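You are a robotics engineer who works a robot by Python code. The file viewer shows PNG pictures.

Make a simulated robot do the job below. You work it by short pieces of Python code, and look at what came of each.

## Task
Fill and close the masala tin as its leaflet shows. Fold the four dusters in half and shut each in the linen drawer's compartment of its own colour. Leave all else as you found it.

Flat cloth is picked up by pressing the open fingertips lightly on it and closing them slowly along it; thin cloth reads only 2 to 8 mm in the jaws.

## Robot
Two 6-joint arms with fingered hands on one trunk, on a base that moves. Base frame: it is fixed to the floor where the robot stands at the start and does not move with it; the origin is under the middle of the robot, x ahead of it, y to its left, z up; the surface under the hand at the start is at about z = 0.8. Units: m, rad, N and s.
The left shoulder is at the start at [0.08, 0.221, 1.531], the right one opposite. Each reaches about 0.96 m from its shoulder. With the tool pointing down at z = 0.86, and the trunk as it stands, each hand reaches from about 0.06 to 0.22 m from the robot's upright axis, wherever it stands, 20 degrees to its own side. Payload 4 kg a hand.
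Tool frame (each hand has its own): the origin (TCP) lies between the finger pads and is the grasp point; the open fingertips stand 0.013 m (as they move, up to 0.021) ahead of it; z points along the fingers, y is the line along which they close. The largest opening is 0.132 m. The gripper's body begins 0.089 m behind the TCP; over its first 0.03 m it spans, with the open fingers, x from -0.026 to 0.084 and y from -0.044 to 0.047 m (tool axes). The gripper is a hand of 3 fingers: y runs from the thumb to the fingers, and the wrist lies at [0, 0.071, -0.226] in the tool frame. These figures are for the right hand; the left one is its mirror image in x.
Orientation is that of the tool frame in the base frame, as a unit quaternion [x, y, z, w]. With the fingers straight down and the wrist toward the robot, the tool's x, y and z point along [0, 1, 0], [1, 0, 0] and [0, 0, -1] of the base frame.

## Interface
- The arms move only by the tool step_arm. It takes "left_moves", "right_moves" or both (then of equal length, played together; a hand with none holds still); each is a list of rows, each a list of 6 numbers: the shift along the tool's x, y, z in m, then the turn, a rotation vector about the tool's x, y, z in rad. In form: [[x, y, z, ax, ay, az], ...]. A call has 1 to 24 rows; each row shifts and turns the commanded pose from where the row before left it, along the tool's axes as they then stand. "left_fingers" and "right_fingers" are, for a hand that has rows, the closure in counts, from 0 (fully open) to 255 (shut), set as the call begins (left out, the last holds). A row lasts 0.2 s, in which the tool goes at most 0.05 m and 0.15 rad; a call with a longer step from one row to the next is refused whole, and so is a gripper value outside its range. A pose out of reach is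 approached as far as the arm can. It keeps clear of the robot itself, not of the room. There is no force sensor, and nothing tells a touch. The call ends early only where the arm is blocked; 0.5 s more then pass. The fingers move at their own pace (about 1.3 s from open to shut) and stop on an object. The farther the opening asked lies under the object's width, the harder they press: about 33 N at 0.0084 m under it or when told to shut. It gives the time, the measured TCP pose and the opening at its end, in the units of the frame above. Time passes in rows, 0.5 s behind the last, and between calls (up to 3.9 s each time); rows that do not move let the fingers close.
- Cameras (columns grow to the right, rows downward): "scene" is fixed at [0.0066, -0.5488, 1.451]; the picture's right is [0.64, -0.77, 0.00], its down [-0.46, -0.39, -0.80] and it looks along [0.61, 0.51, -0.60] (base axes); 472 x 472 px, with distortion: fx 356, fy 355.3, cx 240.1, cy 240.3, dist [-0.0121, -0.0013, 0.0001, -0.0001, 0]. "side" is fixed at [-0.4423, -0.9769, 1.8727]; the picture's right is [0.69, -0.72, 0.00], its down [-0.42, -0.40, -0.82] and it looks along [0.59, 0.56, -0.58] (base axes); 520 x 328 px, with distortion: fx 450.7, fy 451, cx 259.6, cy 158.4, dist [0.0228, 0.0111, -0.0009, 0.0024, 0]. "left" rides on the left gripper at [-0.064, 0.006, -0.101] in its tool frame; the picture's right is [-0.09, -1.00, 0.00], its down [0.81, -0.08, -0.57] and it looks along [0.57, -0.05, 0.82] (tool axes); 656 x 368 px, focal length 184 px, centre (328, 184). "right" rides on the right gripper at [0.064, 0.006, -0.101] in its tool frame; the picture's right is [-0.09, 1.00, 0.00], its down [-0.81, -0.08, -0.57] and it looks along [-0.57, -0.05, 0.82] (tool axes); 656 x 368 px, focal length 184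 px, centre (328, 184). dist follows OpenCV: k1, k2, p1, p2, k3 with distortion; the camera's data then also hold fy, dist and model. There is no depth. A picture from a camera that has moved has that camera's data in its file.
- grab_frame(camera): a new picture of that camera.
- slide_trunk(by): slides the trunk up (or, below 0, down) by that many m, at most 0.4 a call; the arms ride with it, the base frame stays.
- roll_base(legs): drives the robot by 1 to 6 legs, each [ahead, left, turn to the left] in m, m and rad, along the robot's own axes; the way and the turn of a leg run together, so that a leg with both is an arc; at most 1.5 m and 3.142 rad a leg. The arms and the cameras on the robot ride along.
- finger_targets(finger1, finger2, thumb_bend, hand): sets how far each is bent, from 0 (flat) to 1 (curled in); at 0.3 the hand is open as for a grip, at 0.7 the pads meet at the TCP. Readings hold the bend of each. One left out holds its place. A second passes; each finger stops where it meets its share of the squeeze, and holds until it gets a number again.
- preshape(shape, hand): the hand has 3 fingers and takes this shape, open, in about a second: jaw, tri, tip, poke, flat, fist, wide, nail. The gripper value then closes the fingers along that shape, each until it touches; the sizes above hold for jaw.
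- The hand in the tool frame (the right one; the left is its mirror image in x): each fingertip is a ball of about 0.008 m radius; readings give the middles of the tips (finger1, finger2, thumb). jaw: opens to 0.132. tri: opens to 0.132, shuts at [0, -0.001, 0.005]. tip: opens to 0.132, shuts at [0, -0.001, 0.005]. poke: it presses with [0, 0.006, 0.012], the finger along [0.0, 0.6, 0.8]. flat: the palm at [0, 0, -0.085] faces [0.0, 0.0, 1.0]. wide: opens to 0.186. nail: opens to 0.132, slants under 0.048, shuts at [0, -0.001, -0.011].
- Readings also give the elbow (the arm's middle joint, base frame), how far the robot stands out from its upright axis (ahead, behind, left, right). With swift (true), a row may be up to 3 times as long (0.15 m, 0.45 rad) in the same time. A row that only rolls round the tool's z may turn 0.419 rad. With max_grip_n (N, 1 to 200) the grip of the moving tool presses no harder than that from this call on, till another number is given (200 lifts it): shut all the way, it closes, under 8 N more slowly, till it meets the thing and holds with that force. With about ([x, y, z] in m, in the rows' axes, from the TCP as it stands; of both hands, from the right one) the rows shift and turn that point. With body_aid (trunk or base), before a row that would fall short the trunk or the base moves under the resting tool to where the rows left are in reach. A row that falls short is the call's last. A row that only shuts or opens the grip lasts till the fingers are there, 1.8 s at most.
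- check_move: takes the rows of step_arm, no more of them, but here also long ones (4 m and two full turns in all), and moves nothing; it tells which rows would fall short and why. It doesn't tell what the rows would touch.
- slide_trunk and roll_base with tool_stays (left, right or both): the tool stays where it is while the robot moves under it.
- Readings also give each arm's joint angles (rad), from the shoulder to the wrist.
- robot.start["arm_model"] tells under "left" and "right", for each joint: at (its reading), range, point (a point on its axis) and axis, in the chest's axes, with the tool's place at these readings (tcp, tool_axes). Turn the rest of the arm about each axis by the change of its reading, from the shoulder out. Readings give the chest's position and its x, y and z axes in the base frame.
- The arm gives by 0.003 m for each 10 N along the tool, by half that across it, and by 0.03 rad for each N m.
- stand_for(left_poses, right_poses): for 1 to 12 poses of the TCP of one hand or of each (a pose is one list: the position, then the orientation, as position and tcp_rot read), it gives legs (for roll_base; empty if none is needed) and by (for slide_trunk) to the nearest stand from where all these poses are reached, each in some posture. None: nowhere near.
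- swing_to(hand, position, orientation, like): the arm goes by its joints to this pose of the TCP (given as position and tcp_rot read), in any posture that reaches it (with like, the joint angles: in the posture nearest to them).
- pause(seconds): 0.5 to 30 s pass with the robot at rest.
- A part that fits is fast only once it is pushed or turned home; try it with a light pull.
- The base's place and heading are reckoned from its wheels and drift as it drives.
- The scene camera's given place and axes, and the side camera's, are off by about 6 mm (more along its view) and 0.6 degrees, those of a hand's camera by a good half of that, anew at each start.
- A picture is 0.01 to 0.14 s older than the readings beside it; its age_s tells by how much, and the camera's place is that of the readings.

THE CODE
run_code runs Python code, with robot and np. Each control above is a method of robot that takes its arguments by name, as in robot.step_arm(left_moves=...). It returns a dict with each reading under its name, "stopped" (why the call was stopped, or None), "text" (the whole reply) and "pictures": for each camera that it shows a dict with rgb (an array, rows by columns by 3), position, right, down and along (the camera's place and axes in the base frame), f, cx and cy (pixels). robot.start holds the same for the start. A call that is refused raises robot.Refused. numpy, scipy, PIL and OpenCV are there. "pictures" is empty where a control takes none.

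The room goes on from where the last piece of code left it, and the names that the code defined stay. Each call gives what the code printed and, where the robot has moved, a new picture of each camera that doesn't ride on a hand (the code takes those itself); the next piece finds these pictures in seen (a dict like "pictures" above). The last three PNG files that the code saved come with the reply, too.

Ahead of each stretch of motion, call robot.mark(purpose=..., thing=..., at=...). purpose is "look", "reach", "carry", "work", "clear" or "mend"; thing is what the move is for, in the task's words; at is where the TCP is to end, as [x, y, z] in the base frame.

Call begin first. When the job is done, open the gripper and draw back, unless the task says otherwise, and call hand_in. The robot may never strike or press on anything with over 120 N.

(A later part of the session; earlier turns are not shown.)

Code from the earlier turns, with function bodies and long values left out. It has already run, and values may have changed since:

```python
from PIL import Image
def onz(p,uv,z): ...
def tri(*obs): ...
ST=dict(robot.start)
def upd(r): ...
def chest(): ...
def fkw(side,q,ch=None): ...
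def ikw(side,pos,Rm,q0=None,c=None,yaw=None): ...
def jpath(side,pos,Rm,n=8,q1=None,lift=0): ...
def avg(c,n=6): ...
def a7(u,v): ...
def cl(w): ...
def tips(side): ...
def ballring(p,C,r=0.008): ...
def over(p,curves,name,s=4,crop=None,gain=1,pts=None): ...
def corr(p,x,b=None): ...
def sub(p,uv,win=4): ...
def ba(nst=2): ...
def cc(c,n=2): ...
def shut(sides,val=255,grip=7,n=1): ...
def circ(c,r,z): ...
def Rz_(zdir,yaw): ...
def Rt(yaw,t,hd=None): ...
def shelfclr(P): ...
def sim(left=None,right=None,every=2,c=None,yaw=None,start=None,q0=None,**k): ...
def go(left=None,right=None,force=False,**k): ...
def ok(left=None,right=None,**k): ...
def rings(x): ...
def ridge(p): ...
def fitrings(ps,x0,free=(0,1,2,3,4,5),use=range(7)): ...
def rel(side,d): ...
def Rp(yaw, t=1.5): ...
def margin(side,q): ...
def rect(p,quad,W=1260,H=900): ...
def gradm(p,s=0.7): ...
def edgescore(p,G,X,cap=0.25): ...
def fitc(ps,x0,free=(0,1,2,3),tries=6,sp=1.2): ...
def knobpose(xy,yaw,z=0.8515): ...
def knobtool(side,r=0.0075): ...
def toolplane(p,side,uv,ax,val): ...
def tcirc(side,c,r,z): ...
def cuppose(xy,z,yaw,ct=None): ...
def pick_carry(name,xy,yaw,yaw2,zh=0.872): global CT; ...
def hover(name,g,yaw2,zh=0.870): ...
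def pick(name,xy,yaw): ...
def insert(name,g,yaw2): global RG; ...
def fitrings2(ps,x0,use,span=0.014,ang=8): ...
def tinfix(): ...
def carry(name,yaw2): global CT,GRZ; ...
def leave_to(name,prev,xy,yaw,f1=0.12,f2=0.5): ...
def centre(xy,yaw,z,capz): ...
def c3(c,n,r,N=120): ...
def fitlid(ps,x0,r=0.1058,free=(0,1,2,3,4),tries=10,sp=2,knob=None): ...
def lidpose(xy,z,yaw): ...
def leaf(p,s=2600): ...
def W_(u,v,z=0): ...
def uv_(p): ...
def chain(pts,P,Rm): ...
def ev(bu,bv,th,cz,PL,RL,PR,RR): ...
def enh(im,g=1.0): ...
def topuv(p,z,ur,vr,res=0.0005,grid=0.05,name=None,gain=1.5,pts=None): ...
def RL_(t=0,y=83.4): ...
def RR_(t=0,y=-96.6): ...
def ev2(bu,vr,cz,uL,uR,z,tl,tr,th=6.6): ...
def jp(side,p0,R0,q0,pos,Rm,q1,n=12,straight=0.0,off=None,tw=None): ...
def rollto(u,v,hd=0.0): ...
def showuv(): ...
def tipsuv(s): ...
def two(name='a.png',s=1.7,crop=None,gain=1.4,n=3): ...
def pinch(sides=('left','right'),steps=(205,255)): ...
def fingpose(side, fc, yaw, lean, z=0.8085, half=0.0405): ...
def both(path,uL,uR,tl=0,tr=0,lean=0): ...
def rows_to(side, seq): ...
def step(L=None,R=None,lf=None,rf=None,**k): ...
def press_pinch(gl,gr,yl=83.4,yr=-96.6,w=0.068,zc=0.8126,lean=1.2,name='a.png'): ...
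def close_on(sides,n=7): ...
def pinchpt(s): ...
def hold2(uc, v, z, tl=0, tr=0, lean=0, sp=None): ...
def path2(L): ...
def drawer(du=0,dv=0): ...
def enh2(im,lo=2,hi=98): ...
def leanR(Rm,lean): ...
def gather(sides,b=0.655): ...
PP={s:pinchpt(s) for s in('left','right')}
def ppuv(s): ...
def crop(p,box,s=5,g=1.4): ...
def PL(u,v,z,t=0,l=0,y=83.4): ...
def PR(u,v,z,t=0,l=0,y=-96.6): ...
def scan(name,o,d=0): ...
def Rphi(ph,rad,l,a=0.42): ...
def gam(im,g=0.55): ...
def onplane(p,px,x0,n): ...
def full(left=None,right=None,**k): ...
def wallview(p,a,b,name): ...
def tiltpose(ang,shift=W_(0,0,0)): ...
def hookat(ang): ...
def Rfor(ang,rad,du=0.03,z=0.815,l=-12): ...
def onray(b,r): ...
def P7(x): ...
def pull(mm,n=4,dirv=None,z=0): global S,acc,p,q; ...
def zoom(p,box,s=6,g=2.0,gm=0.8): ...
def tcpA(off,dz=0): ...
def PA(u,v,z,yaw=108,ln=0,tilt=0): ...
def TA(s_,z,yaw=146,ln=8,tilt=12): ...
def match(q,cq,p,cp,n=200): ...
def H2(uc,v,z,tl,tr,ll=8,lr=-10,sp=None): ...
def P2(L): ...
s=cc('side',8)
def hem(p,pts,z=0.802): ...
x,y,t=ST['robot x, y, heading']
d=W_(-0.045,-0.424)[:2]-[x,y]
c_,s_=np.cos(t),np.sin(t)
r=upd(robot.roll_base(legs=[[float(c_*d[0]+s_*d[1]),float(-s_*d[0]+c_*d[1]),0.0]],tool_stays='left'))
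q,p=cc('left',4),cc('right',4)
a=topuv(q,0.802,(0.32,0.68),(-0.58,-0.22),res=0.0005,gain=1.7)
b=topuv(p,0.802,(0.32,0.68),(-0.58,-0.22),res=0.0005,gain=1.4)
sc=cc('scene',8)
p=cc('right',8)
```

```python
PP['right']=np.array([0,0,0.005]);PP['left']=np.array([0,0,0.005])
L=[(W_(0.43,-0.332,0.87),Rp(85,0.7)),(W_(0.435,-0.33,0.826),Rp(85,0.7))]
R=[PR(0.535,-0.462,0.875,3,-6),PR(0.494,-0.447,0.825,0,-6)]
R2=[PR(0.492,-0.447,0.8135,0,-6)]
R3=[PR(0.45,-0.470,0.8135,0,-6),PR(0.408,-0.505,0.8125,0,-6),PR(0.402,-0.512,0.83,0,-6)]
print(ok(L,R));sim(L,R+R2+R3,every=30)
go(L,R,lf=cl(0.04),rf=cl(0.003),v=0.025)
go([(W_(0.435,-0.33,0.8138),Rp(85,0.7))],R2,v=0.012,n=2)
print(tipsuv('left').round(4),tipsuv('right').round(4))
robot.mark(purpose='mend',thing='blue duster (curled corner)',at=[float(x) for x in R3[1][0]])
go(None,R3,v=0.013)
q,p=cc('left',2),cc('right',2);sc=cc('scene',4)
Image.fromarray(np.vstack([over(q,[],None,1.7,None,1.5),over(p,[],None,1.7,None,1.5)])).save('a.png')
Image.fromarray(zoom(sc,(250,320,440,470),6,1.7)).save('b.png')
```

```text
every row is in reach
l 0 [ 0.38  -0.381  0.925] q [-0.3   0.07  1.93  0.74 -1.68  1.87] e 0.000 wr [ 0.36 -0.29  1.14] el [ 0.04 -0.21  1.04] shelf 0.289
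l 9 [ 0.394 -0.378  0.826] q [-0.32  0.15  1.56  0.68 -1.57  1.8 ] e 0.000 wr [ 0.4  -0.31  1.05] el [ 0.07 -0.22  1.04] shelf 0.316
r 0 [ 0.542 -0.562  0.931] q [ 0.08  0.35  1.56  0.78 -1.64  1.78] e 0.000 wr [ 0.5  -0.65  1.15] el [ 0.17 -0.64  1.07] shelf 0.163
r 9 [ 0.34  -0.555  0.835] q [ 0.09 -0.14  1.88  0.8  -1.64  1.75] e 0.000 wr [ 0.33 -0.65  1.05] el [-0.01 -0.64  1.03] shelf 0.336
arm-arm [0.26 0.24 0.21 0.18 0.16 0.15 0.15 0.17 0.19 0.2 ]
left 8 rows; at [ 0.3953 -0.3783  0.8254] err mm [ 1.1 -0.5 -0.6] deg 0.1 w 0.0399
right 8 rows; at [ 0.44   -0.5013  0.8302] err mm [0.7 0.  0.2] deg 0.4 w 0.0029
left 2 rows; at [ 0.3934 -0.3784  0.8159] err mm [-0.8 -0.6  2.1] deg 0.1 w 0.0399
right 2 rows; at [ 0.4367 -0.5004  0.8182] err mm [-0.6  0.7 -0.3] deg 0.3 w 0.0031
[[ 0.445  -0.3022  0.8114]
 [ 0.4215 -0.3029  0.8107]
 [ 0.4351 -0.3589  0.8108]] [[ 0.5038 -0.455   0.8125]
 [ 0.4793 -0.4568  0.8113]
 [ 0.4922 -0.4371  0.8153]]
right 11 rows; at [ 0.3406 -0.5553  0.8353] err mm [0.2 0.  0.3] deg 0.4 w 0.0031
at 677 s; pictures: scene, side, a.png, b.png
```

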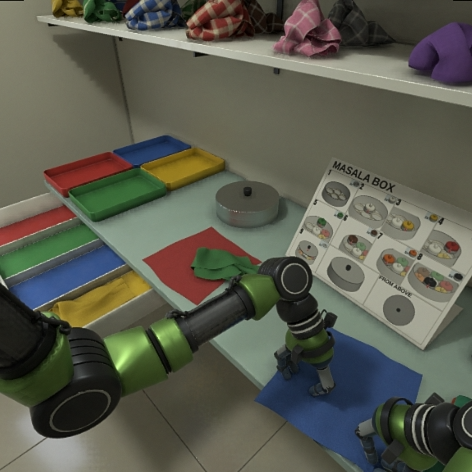

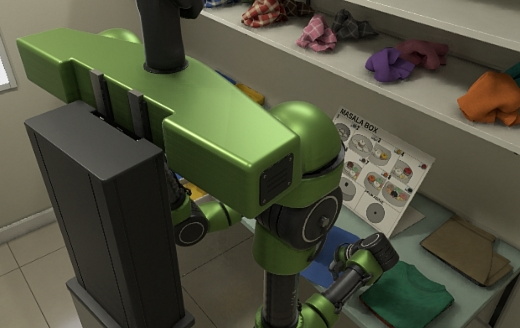

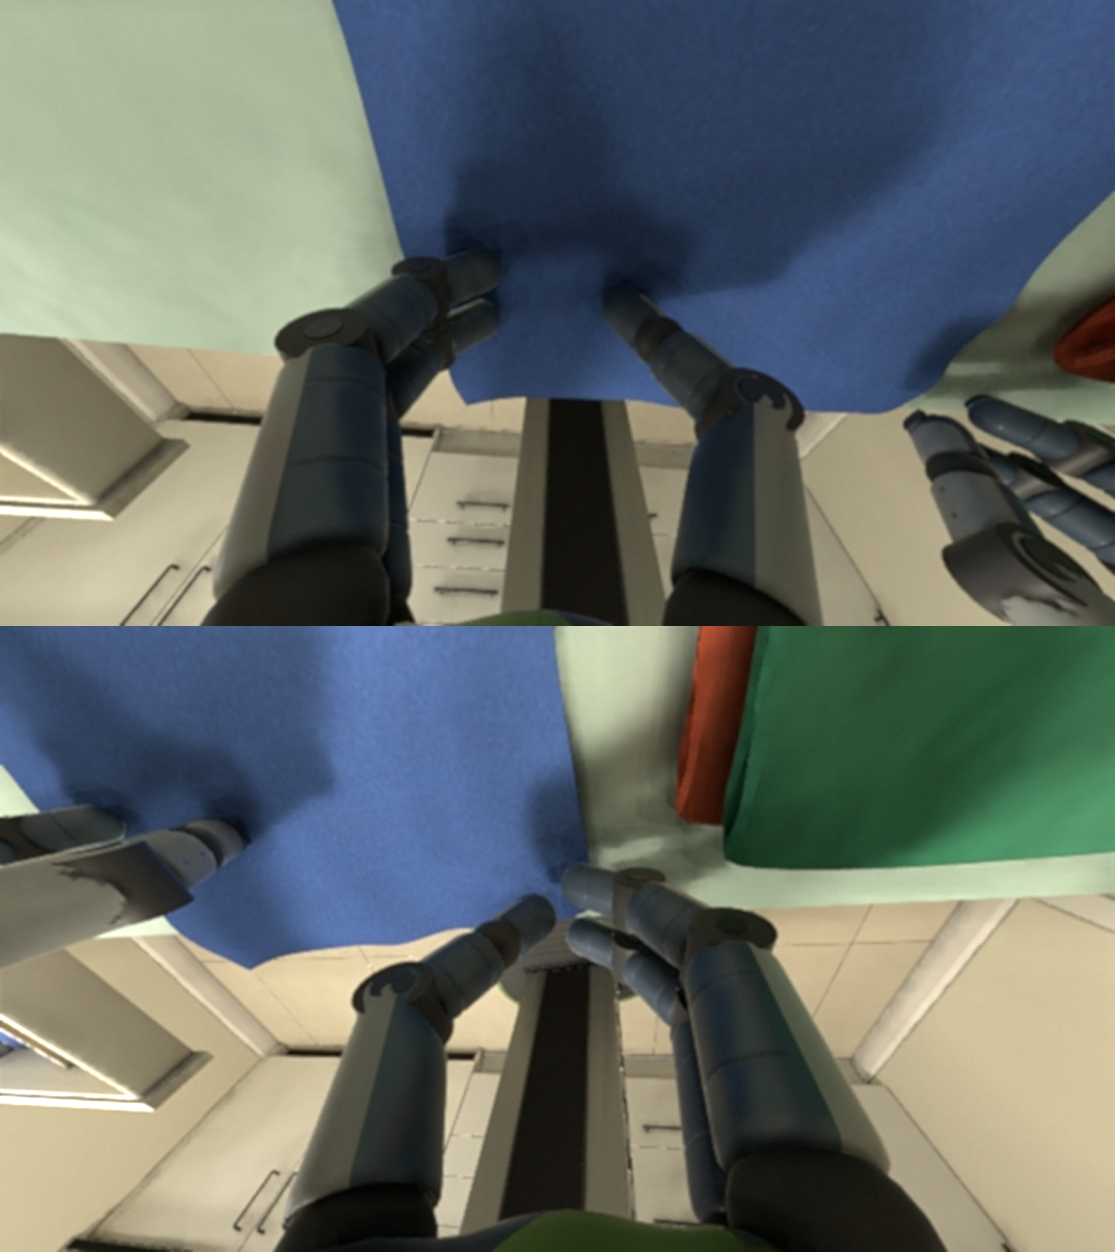

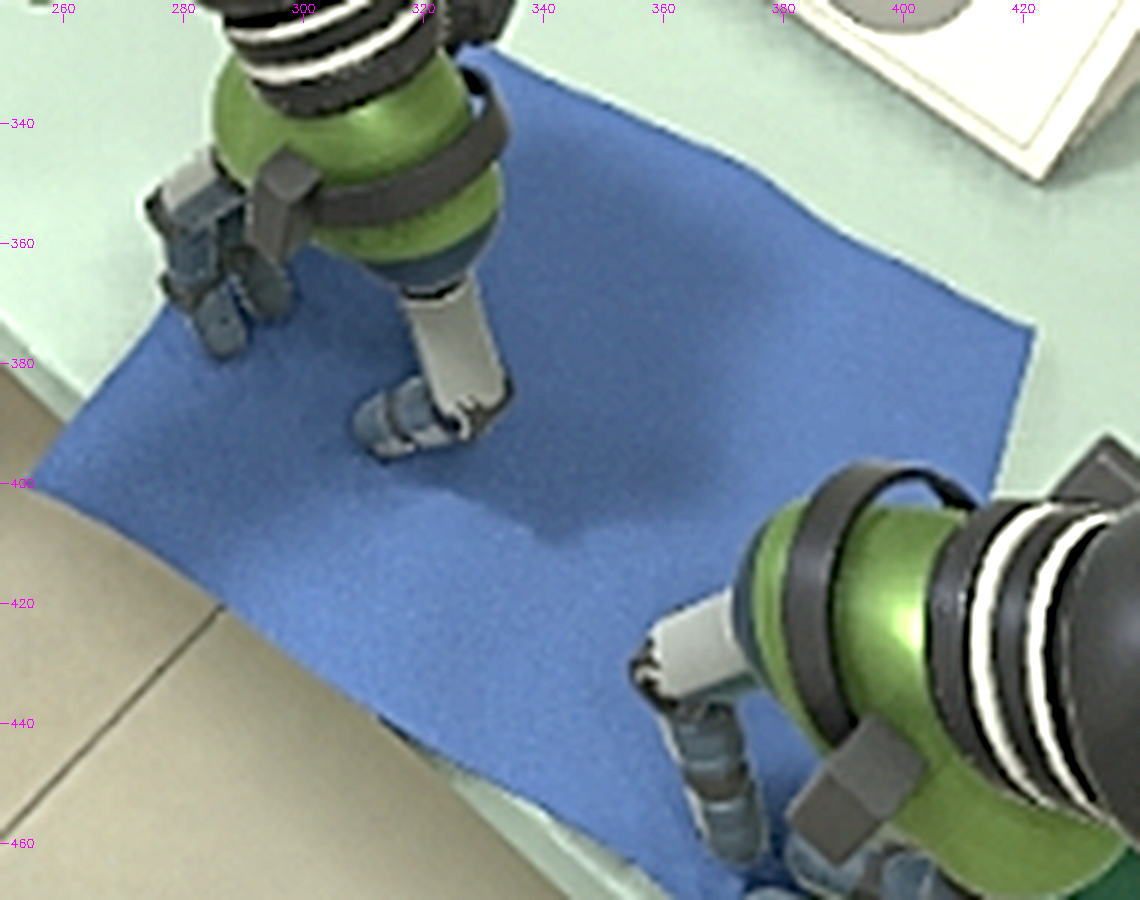

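```python
robot.mark(purpose='reach',thing='blue duster (midline)',at=[float(x) for x in W_(0.585,-0.365,0.815)])
L=[(W_(0.43,-0.332,0.845),Rp(86,0.7)),(W_(0.41,-0.345,0.875),Rp(90,0.7)),(W_(0.405,-0.398,0.875),Rp(94,0.7))]
R=[(W_(0.45,-0.505,0.875),leanR(RR_(0),-6)),(W_(0.56,-0.45,0.90),leanR(RR_(0,-91),-3)),(W_(0.585,-0.368,0.895),Rp(-86,0.7))]
print(ok(L,R));sim(L,R,every=30)
go(L,R,lf=cl(0.068),rf=cl(0.068),v=0.028)
q,p=cc('left',4),cc('right',4);sc=cc('scene',4)
a=topuv(q,0.802,(0.32,0.68),(-0.58,-0.22),res=0.0005,gain=1.7)
b=topuv(p,0.802,(0.32,0.68),(-0.58,-0.22),res=0.0005,gain=1.4)
Image.fromarray(np.hstack([a,b])).save('b.png')
Image.fromarray(np.vstack([zoom(q,(180,0,500,220),4,1.9),zoom(p,(170,70,490,300),4,1.6)])).save('a.png')
```

```text
every row is in reach
l 0 [ 0.394 -0.378  0.816] q [-0.31  0.15  1.53  0.68 -1.55  1.78] e 0.000 wr [ 0.4  -0.31  1.04] el [ 0.07 -0.22  1.04] shelf 0.324
l 9 [ 0.357 -0.442  0.875] q [-0.49  0.1   1.76  0.59 -1.5   2.15] e 0.000 wr [ 0.35 -0.37  1.1 ] el [ 0.05 -0.23  1.04] shelf 0.309
r 0 [ 0.341 -0.555  0.835] q [ 0.08 -0.14  1.88  0.79 -1.63  1.76] e 0.000 wr [ 0.33 -0.65  1.05] el [-0.01 -0.64  1.03] shelf 0.336
r 9 [ 0.539 -0.433  0.895] q [-0.2   0.52  1.23  0.67 -1.6   1.82] e 0.000 wr [ 0.54 -0.5   1.12] el [ 0.21 -0.58  1.1 ] shelf 0.180
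arm-arm [0.2  0.19 0.19 0.18 0.17 0.18 0.18 0.17 0.16 0.14]
left 12 rows; at [ 0.3568 -0.4424  0.8759] err mm [ 0.2 -0.5  0.9] deg 0.2 w 0.068
right 12 rows; at [ 0.5392 -0.4329  0.8958] err mm [ 0.4 -0.1  0.8] deg 0.2 w 0.0674
at 680 s; pictures: scene, side, b.png, a.png
```

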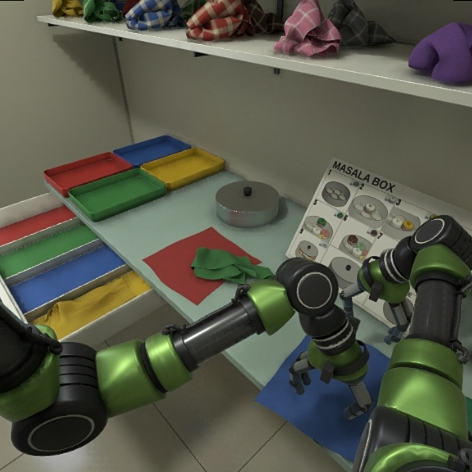

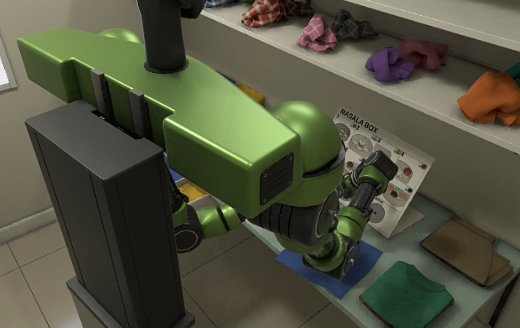

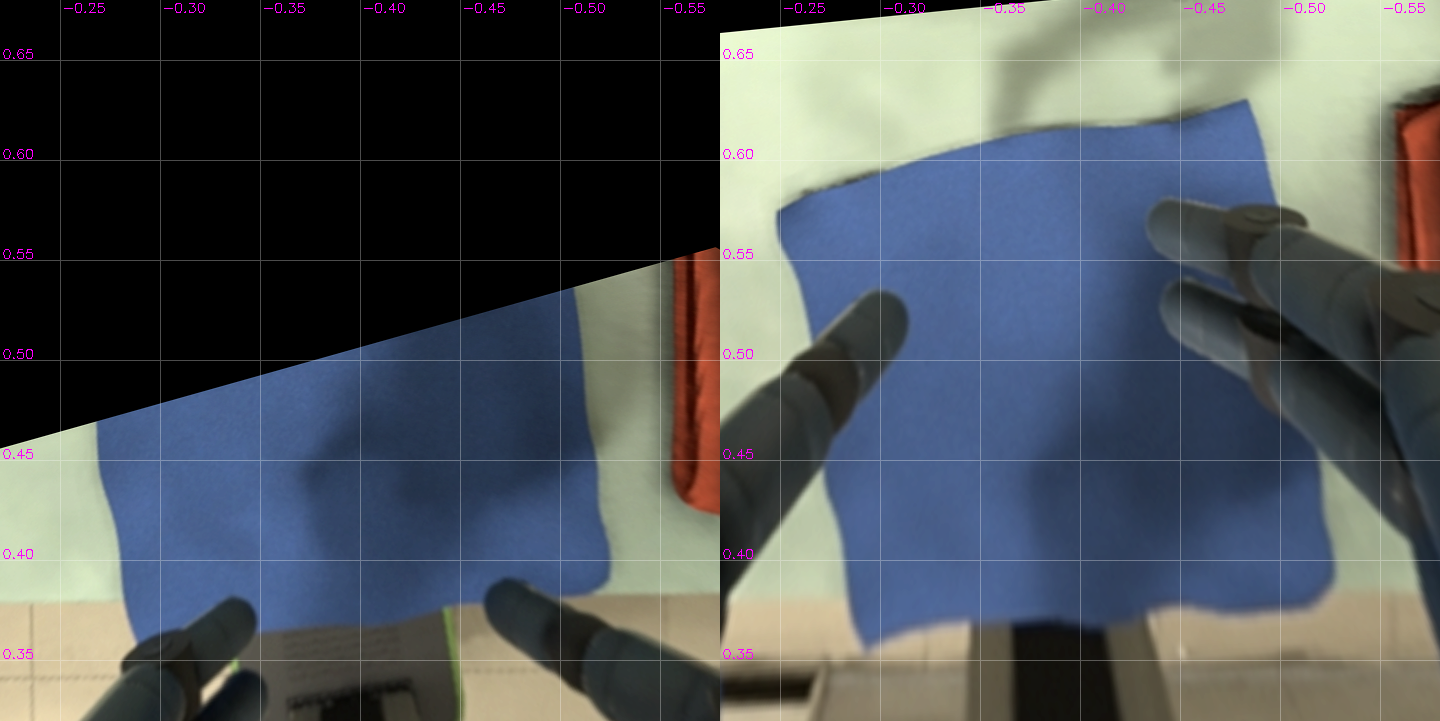

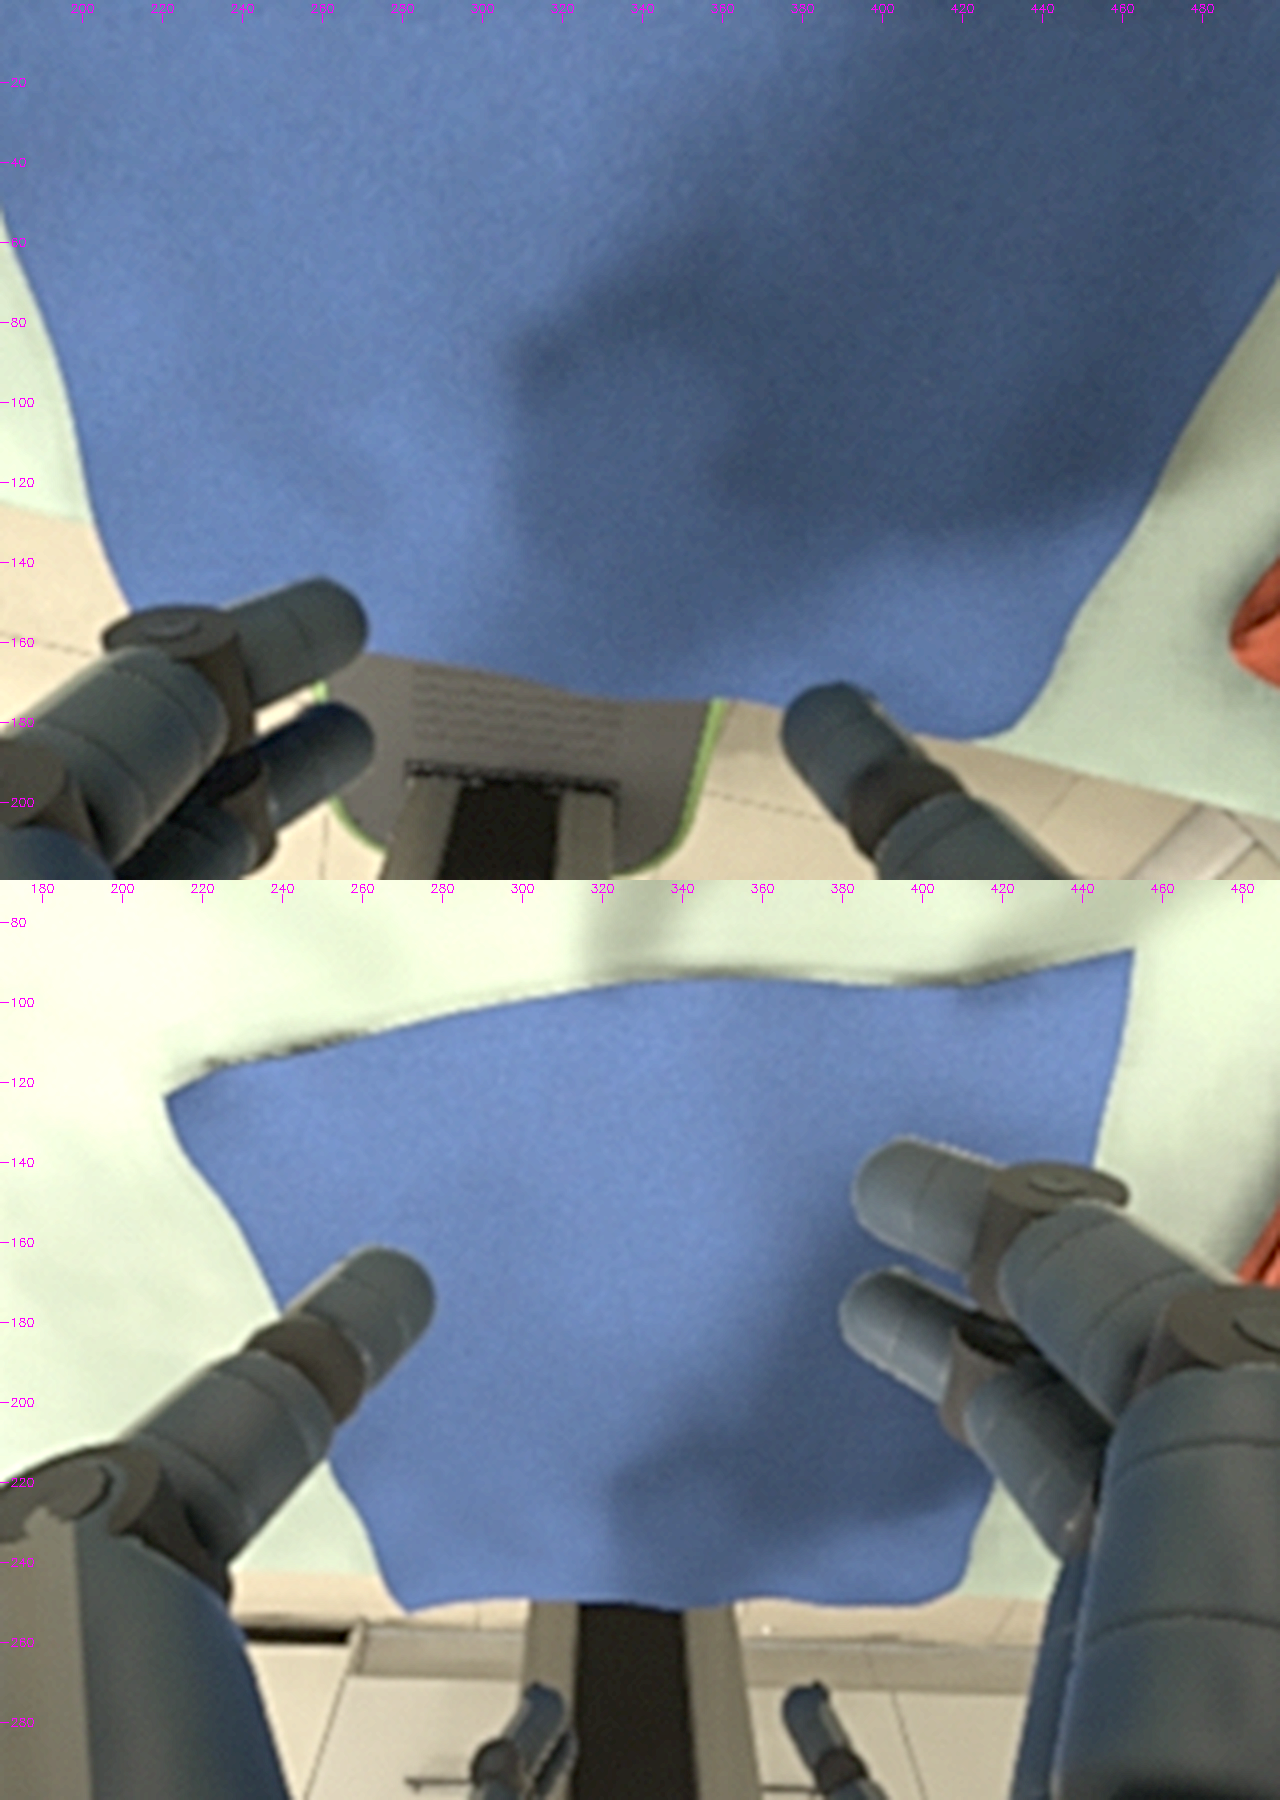

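```python
gl,gr=(0.406,-0.4000),(0.581,-0.3730)
L=[(W_(*gl,0.826),Rp(92.4,0.7))];R=[(W_(*gr,0.826),Rp(-87.6,0.7))];sim(L,R,every=30)
sd=press_pinch(gl,gr,yl=92.4,yr=-87.6,zc=0.8131,lean=0.7)
gather(['right','left']);close_on(sd,n=5)
q,p=two(n=2,gain=1.6)
```

```text
l 0 [ 0.357 -0.442  0.876] q [-0.5   0.1   1.77  0.58 -1.5   2.16] e 0.000 wr [ 0.35 -0.38  1.1 ] el [ 0.05 -0.23  1.04] shelf 0.309
l 4 [ 0.357 -0.444  0.826] q [-0.5   0.1   1.63  0.61 -1.39  2.06] e 0.000 wr [ 0.35 -0.38  1.05] el [ 0.04 -0.23  1.04] shelf 0.341
r 0 [ 0.539 -0.433  0.896] q [-0.2   0.51  1.24  0.67 -1.6   1.82] e 0.000 wr [ 0.54 -0.5   1.12] el [ 0.21 -0.58  1.1 ] shelf 0.179
r 4 [ 0.534 -0.437  0.826] q [-0.19  0.49  1.06  0.68 -1.44  1.72] e 0.000 wr [ 0.54 -0.51  1.05] el [ 0.21 -0.59  1.09] shelf 0.249
arm-arm [0.14 0.14 0.14 0.15 0.15]
left 7 rows; at [ 0.3571 -0.4449  0.8143] err mm [-0.2 -0.9  1.2] deg 0.3 w 0.068
right 7 rows; at [ 0.533  -0.4363  0.8143] err mm [-1.3  1.   1.2] deg 0.3 w 0.0675
left [[0.4106, -0.3577, 0.8099], [0.3871, -0.3624, 0.8102], [0.4127, -0.4427, 0.8098]]
right [[0.5985, -0.4116, 0.8097], [0.574, -0.4156, 0.81], [0.5728, -0.3301, 0.8102]]
right t 682.9 [0.64, 0.63, 0.65] z 0.8156 [[0.0121, 0.0167, 0.0047], [-0.0121, 0.019, 0.0064], [0.0003, -0.0177, 0.0038]]
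left t 684.1 [0.65, 0.6, 0.66] z 0.8157 [[-0.0115, 0.0167, 0.0054], [0.0122, 0.0231, 0.0056], [0.0003, -0.0165, 0.004]]
left t 685.9 w 0.0069 z 0.8156 [[-0.0118, 0.0122, 0.0038], [0.012, 0.0144, 0.0039], [-0.0007, -0.0029, 0.002]]
right t 685.9 w 0.0032 z 0.8157 [[0.0124, 0.0138, 0.0052], [-0.0119, 0.0143, 0.004], [-0.0005, -0.0029, 0.0034]]
at 686 s; pictures: scene, side, a.png
```

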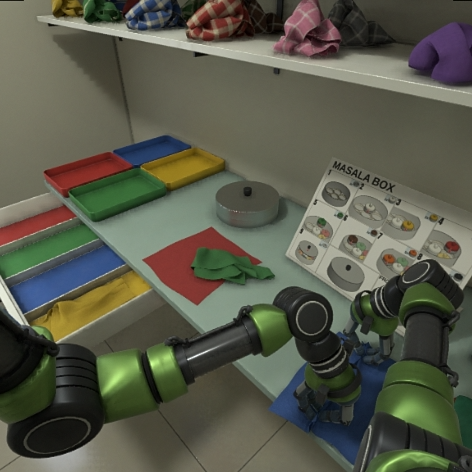

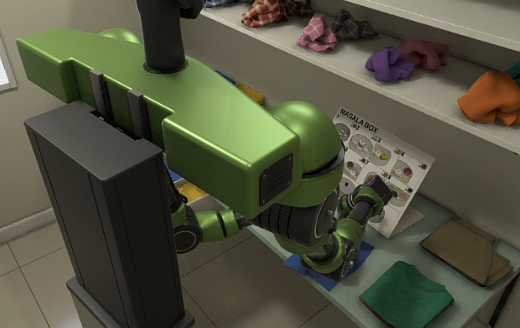

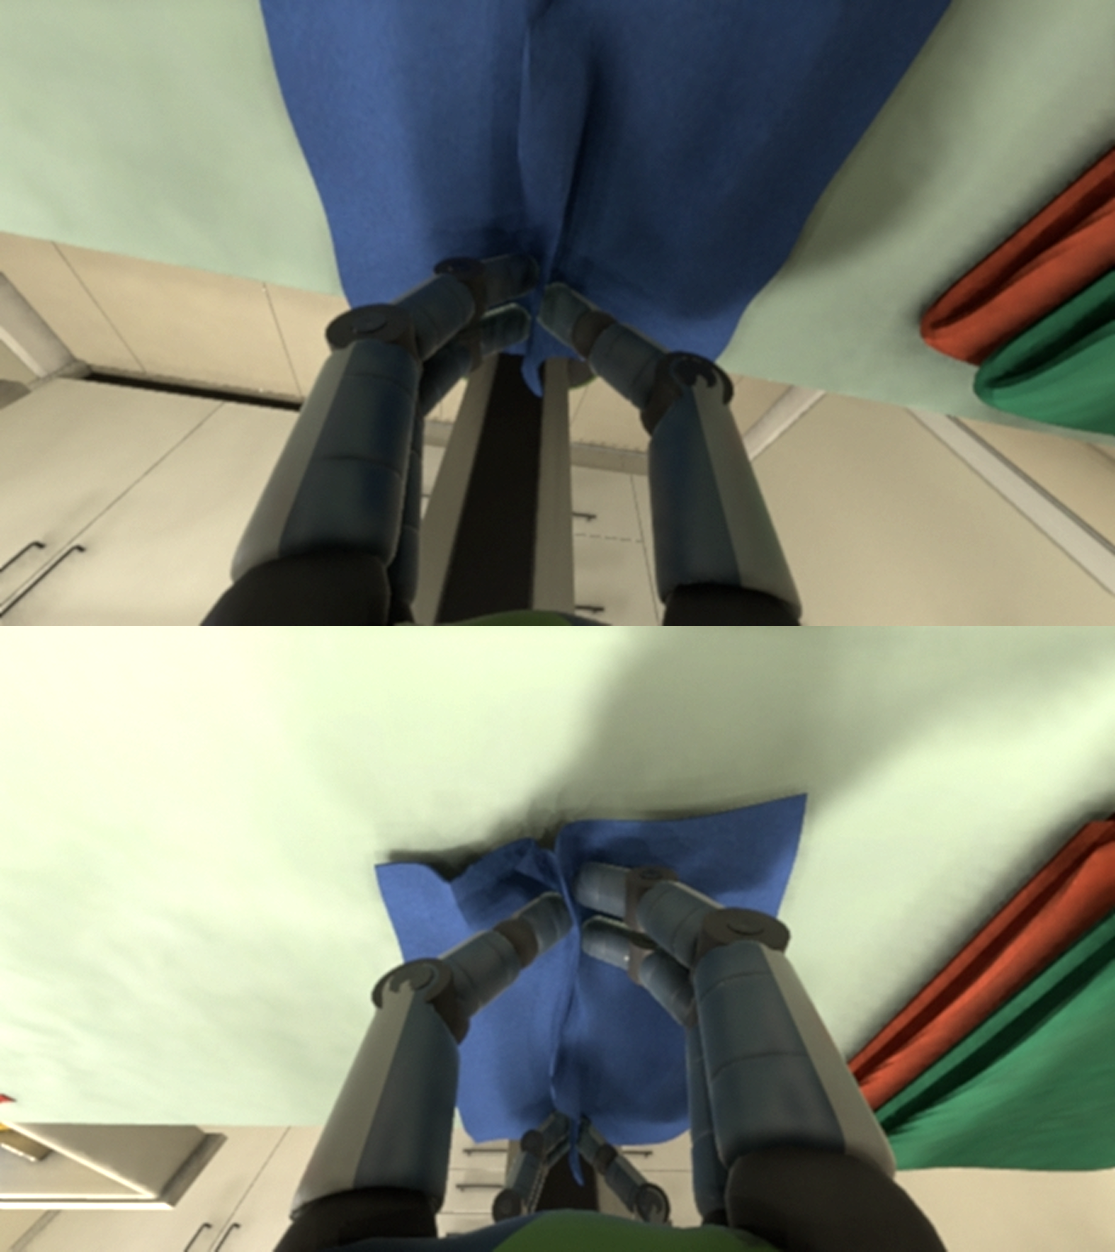

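```python
PP['left']=pinchpt('left');PP['right']=pinchpt('right')
pl,pr=ppuv('left'),ppuv('right');SP=float(np.linalg.norm(pl-pr));print(pl,pr,SP)
q,p=cc('left',3),cc('right',3)
a=topuv(q,0.802,(0.33,0.66),(-0.55,-0.23),res=0.0005,gain=1.9,pts=[pl[:2],pr[:2]])
b=topuv(p,0.802,(0.33,0.66),(-0.55,-0.23),res=0.0005,gain=1.6,pts=[pl[:2],pr[:2]])
Image.fromarray(np.hstack([a,b])).save('b.png')
e=(pr-pl)[:2]/SP;n_=np.array([-e[1],e[0]])
def rel(cam,px): 
    x=uv_(onz(cam,np.array(px,float),0.802))[:2]-pl[:2];return (round(float(x@e),3),round(float(x@n_),4))
def edge(cam,row,x0,x1):
    im=cam['rgb'][row,min(x0,x1):max(x0,x1)].astype(float);m=(im[:,2]>im[:,0]*1.35)&(im[:,2]>im[:,1]*1.15);ix=np.where(m)[0]+min(x0,x1)
    return rel(cam,(ix.min()-.5,row)),rel(cam,(ix.max()+.5,row))
for row in(10,60,110,140,170): print('L',row,edge(q,row,100,600))
for row in(125,145,160,175): print('R',row,edge(p,row,200,500))
```

```text
[ 0.4058 -0.3943  0.8124] [ 0.5822 -0.3788  0.8116] 0.177039449288725
L 10 ((0.072, 0.0831), (0.101, -0.094))
L 60 ((0.052, 0.0834), (0.082, -0.0935))
L 110 ((0.028, 0.0803), (0.058, -0.0916))
L 140 ((0.009, 0.0795), (0.039, -0.0934))
L 170 ((-0.014, 0.0807), (0.017, -0.0913))
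R 125 ((0.201, 0.0195), (0.199, -0.0802))
R 145 ((0.189, 0.0748), (0.186, -0.0825))
R 160 ((0.178, 0.0765), (0.175, -0.0836))
R 175 ((0.167, 0.0762), (0.165, -0.0034))
at 686 s; pictures: b.png
```

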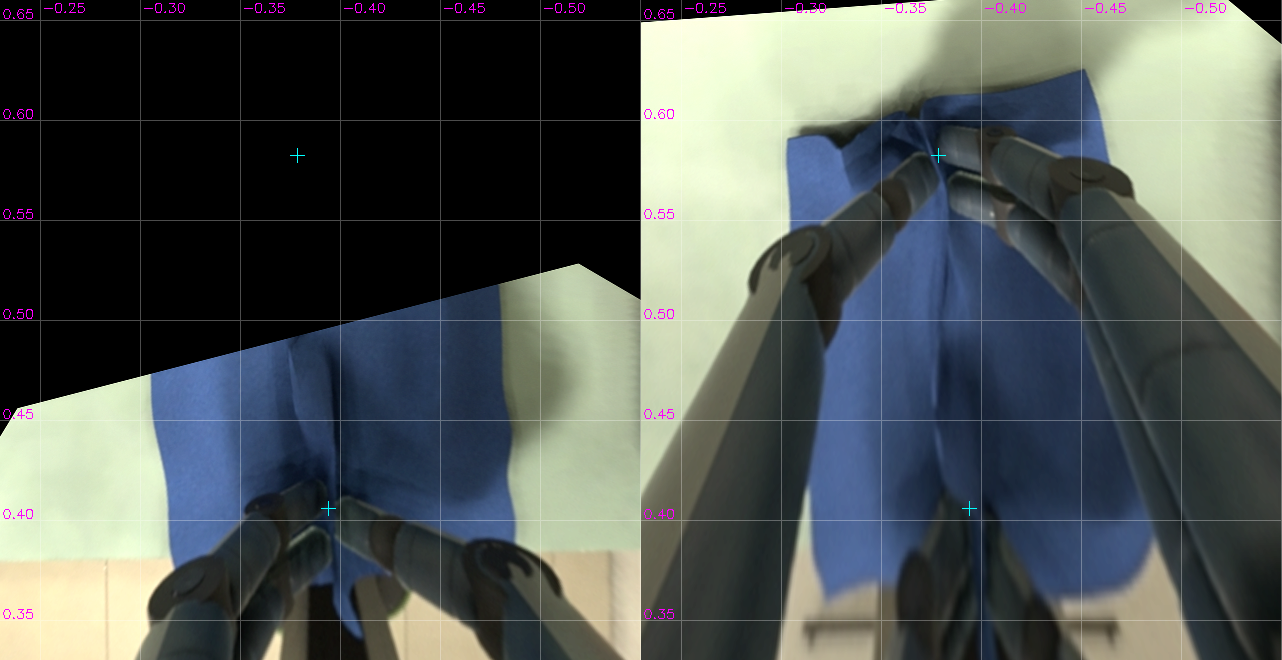

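```python
b0=uv_(ST['robot x, y, heading'][:2]);print(b0,ST['chest position'])
def liftpath(k=1.0):
    out=[]
    for (uc,vc,z,hd,tl,tr) in [(0.494,-0.3865,0.85,5,0,0),(0.49,-0.375,0.92,3,0,4),(0.42,-0.33,0.945,0,0,10),(0.27,-0.25,0.93,0,0,15)]:
        e=np.array([np.cos(np.radians(hd)),np.sin(np.radians(hd))]);a=np.array([uc,vc])-e*SP/2;b=np.array([uc,vc])+e*SP/2
        out.append((PL(a[0],a[1],z,tl,0,83.4+hd*1.5),PR(b[0],b[1],z,tr,0,-96.6+hd*1.5)))
    return [o[0] for o in out],[o[1] for o in out]
l,r=liftpath();print(ok(l,r));sim(l,r,every=4)
c0=np.array(ST['chest position']);sh=W_(-0.056,0.327,0)-W_(b0[0],b0[1],0)
for w in [(0.228,0.56,0.80,0,17),(0.228,0.42,0.75,0,17),(0.228,0.372,0.712,0,17),(0.228,0.52,0.90,0,15)]:
    a,b=hold2(*w)
    for s_,x in(('left',a),('right',b)):
        qq,e,pts=ikw(s_,*x,c=c0+sh);print(w,s_,np.delete(qq,2).round(2),round(e,3),uv_(pts[3]))
```

```text
[-0.0421 -0.4264] [-0.0886, -0.4169, 1.4056]
every row is in reach
l 0 [ 0.358 -0.444  0.816] q [-0.5   0.09  1.6   0.61 -1.36  2.03] e 0.000 wr [ 0.35 -0.37  1.04] el [ 0.04 -0.23  1.04] shelf 0.350
l 4 [ 0.339 -0.414  0.929] q [-0.44  0.09  1.94  0.67 -1.73  2.11] e 0.000 wr [ 0.34 -0.34  1.16] el [ 0.04 -0.22  1.04] shelf 0.289
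l 8 [ 0.22  -0.322  0.941] q [-0.27 -0.26  2.33  0.74 -1.89  1.99] e 0.000 wr [ 0.23 -0.25  1.17] el [-0.08 -0.18  1.03] shelf 0.399
l 11 [ 0.151 -0.274  0.933] q [-0.1  -0.5   2.48  0.75 -1.92  1.8 ] e 0.000 wr [ 0.16 -0.2   1.16] el [-0.17 -0.19  1.06] shelf 0.471
r 0 [ 0.534 -0.438  0.816] q [-0.19  0.5   1.02  0.68 -1.41  1.69] e 0.000 wr [ 0.54 -0.51  1.04] el [ 0.21 -0.59  1.1 ] shelf 0.259
r 4 [ 0.516 -0.417  0.93 ] q [-0.25  0.4   1.52  0.61 -1.56  2.  ] e 0.000 wr [ 0.49 -0.49  1.16] el [ 0.17 -0.58  1.07] shelf 0.168
r 8 [ 0.396 -0.332  0.942] q [-0.56  0.15  1.89  0.38 -1.42  2.28] e 0.000 wr [ 0.34 -0.4   1.16] el [ 0.08 -0.58  1.04] shelf 0.283
r 11 [ 0.327 -0.284  0.934] q [-0.78  0.07  1.95  0.22 -1.32  2.45] e 0.000 wr [ 0.26 -0.35  1.15] el [ 0.04 -0.59  1.03] shelf 0.363
arm-arm [0.15 0.15 0.14 0.13 0.13 0.13 0.14 0.15 0.15 0.15 0.14 0.14]
(0.228, 0.56, 0.8, 0, 17) left [ 0.25 -0.58  2.13  0.65 -1.82  1.24] 0.0 [-0.173   0.4878  1.0709]
(0.228, 0.56, 0.8, 0, 17) right [-0.93  0.1   1.53  0.12 -0.89  2.52] 0.0 [0.0923 0.1891 1.0365]
(0.228, 0.42, 0.75, 0, 17) left [-0.6  -0.55  1.97  0.68 -1.18  1.82] 0.0 [-0.1619  0.6267  1.0661]
(0.228, 0.42, 0.75, 0, 17) right [-0.72 -0.2   1.7   0.33 -0.81  2.2 ] 0.0 [0.0343 0.0932 1.0304]
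(0.228, 0.372, 0.712, 0, 17) left [-0.83 -0.45  1.8   0.66 -0.98  1.97] 0.0 [-0.1171  0.6378  1.0525]
(0.228, 0.372, 0.712, 0, 17) right [-0.6  -0.27  1.64  0.47 -0.74  1.99] 0.0 [0.0129 0.0785 1.0336]
(0.228, 0.52, 0.9, 0, 15) left [ 0.01 -0.61  2.44  0.73 -1.89  1.61] 0.0 [-0.1951  0.5247  1.0765]
(0.228, 0.52, 0.9, 0, 15) right [-0.87  0.05  1.89  0.17 -1.22  2.51] 0.0 [0.0864 0.1696 1.0329]
at 686 s; pictures: scene, side
```

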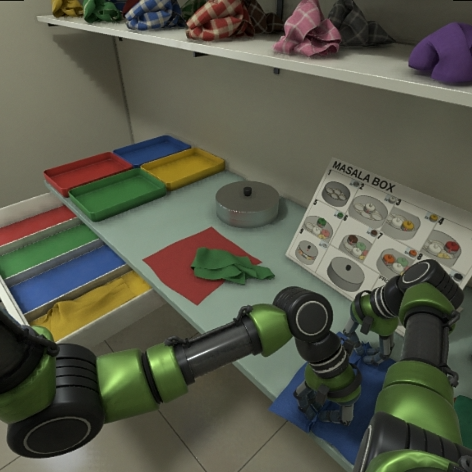

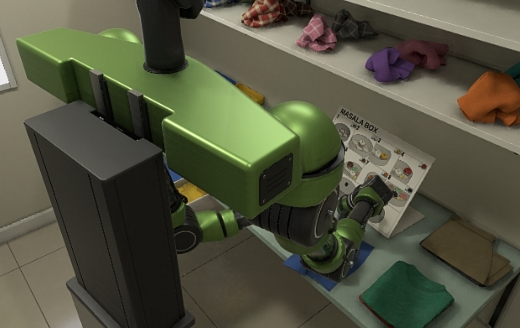

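```python
def liftpath(W):
    out=[]
    for (uc,vc,z,hd,tl,tr,yo) in W:
        e=np.array([np.cos(np.radians(hd)),np.sin(np.radians(hd))]);a=np.array([uc,vc])-e*SP/2;b=np.array([uc,vc])+e*SP/2
        out.append((PL(a[0],a[1],z,tl,0,83.4+yo),PR(b[0],b[1],z,tr,0,-96.6+yo)))
    return [o[0] for o in out],[o[1] for o in out]
l,r=liftpath([(0.494,-0.3865,0.85,5,0,0,9),(0.49,-0.375,0.925,3,0,3,6),(0.42,-0.335,0.945,0,0,9,2),(0.268,-0.285,0.935,0,0,13,0)])
print(ok(l,r))
robot.mark(purpose='carry',thing='blue duster',at=[float(x) for x in W_(0.316,0.372,0.717)])
go(l,r,v=0.024)
q,p=two(n=2,gain=1.6)
sc=cc('scene',2);Image.fromarray(zoom(sc,(100,260,400,472),4,1.7)).save('b.png')
print(ppuv('left'),ppuv('right'),ST['left_width'],ST['right_width'])
```

```text
every row is in reach
left 17 rows; at [ 0.1438 -0.3081  0.9373] err mm [-1.1  0.8 -0.9] deg 0.7 w 0.0068
right 17 rows; at [ 0.3206 -0.3166  0.9368] err mm [-0.5  1.8 -2.3] deg 0.3 w 0.0026
[ 0.1782 -0.2842  0.9339] [ 0.3558 -0.2824  0.9328] 0.0068 0.0026
at 694 s; pictures: scene, side, a.png, b.png
```

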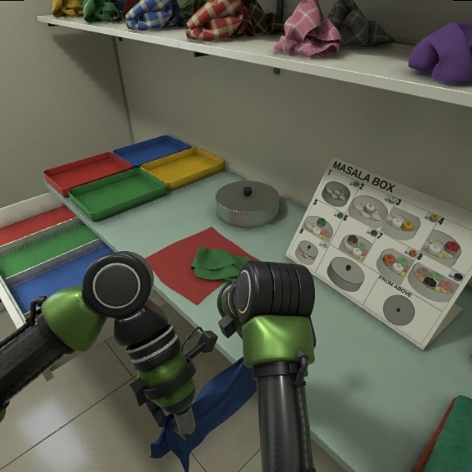

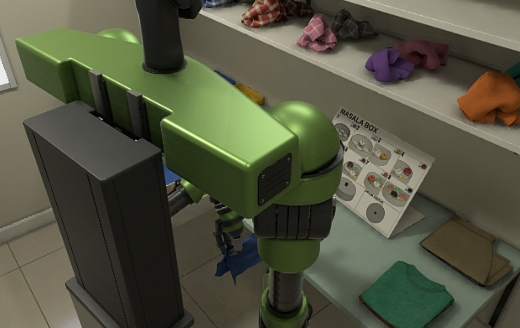

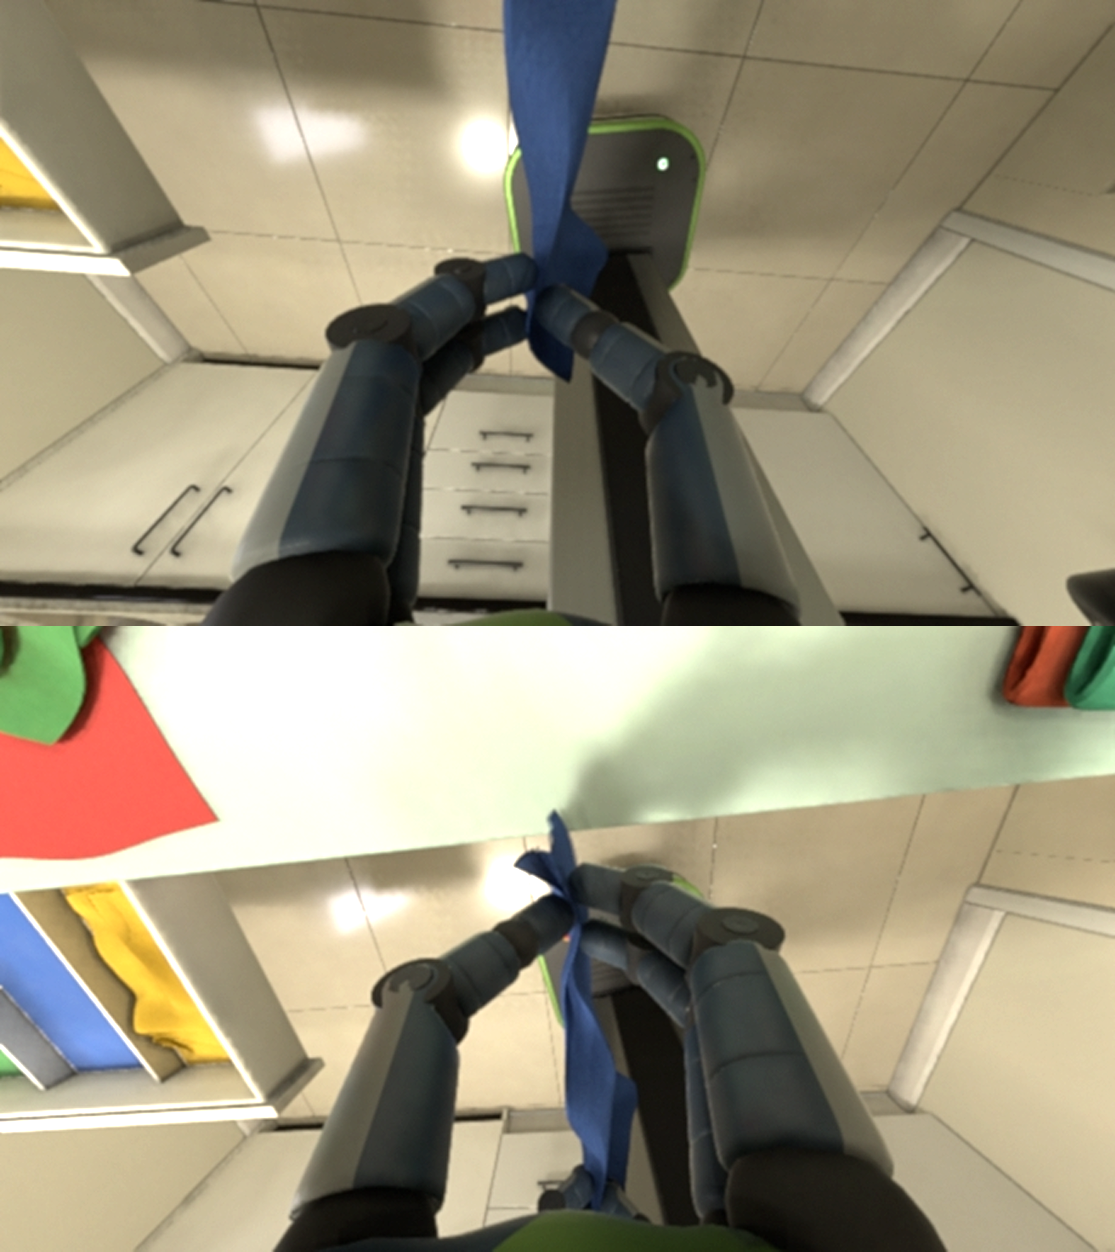

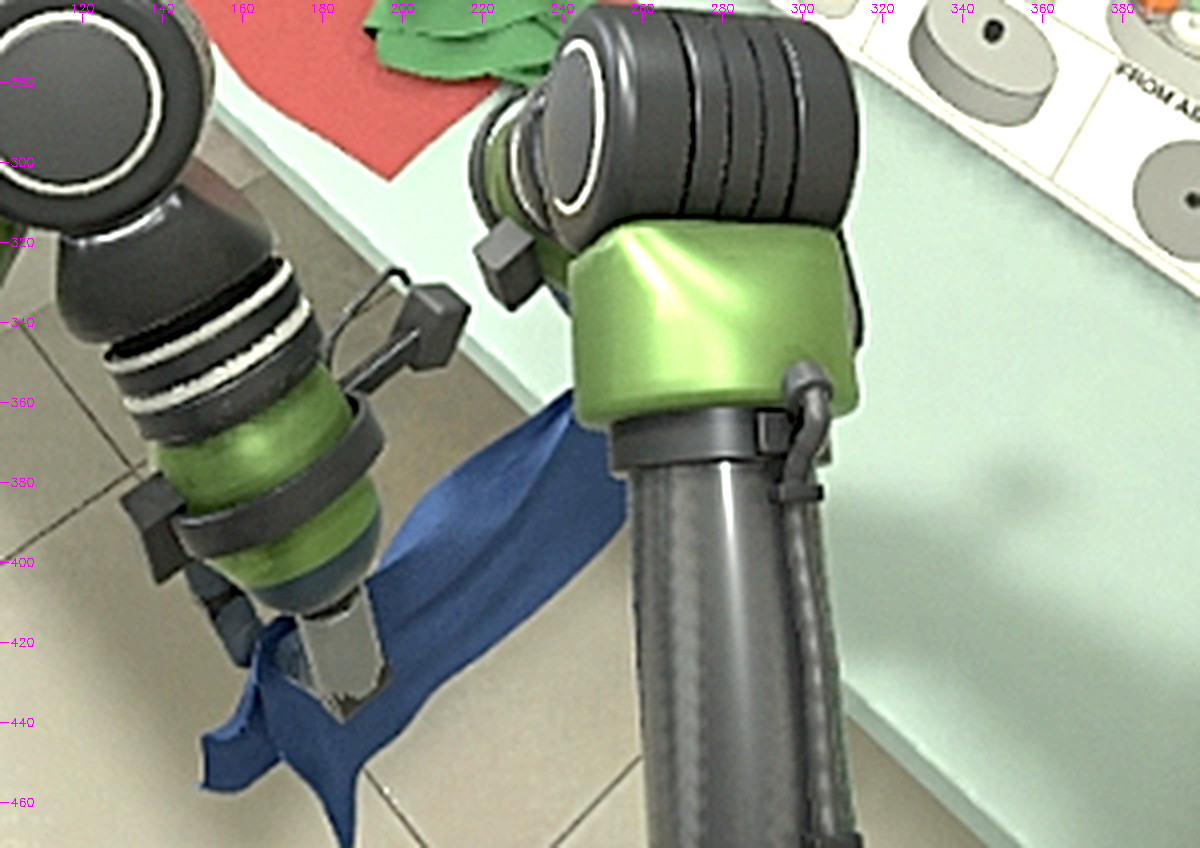

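```python
rollto(-0.056,0.327,hd=ST['robot x, y, heading'][2])
print(ppuv('left'),ppuv('right'))
q,p=cc('left',3),cc('right',3)
Image.fromarray(np.vstack([over(q,drawer(),None,2,None,1.4),over(p,drawer(),None,2,None,1.4)])).save('a.png')
```

```text
base uv [-0.0676  0.3179] 0.056 None t 702.3
[0.1569 0.4576 0.9353] [0.3313 0.4605 0.9325]
at 705 s; pictures: scene, side, a.png
```

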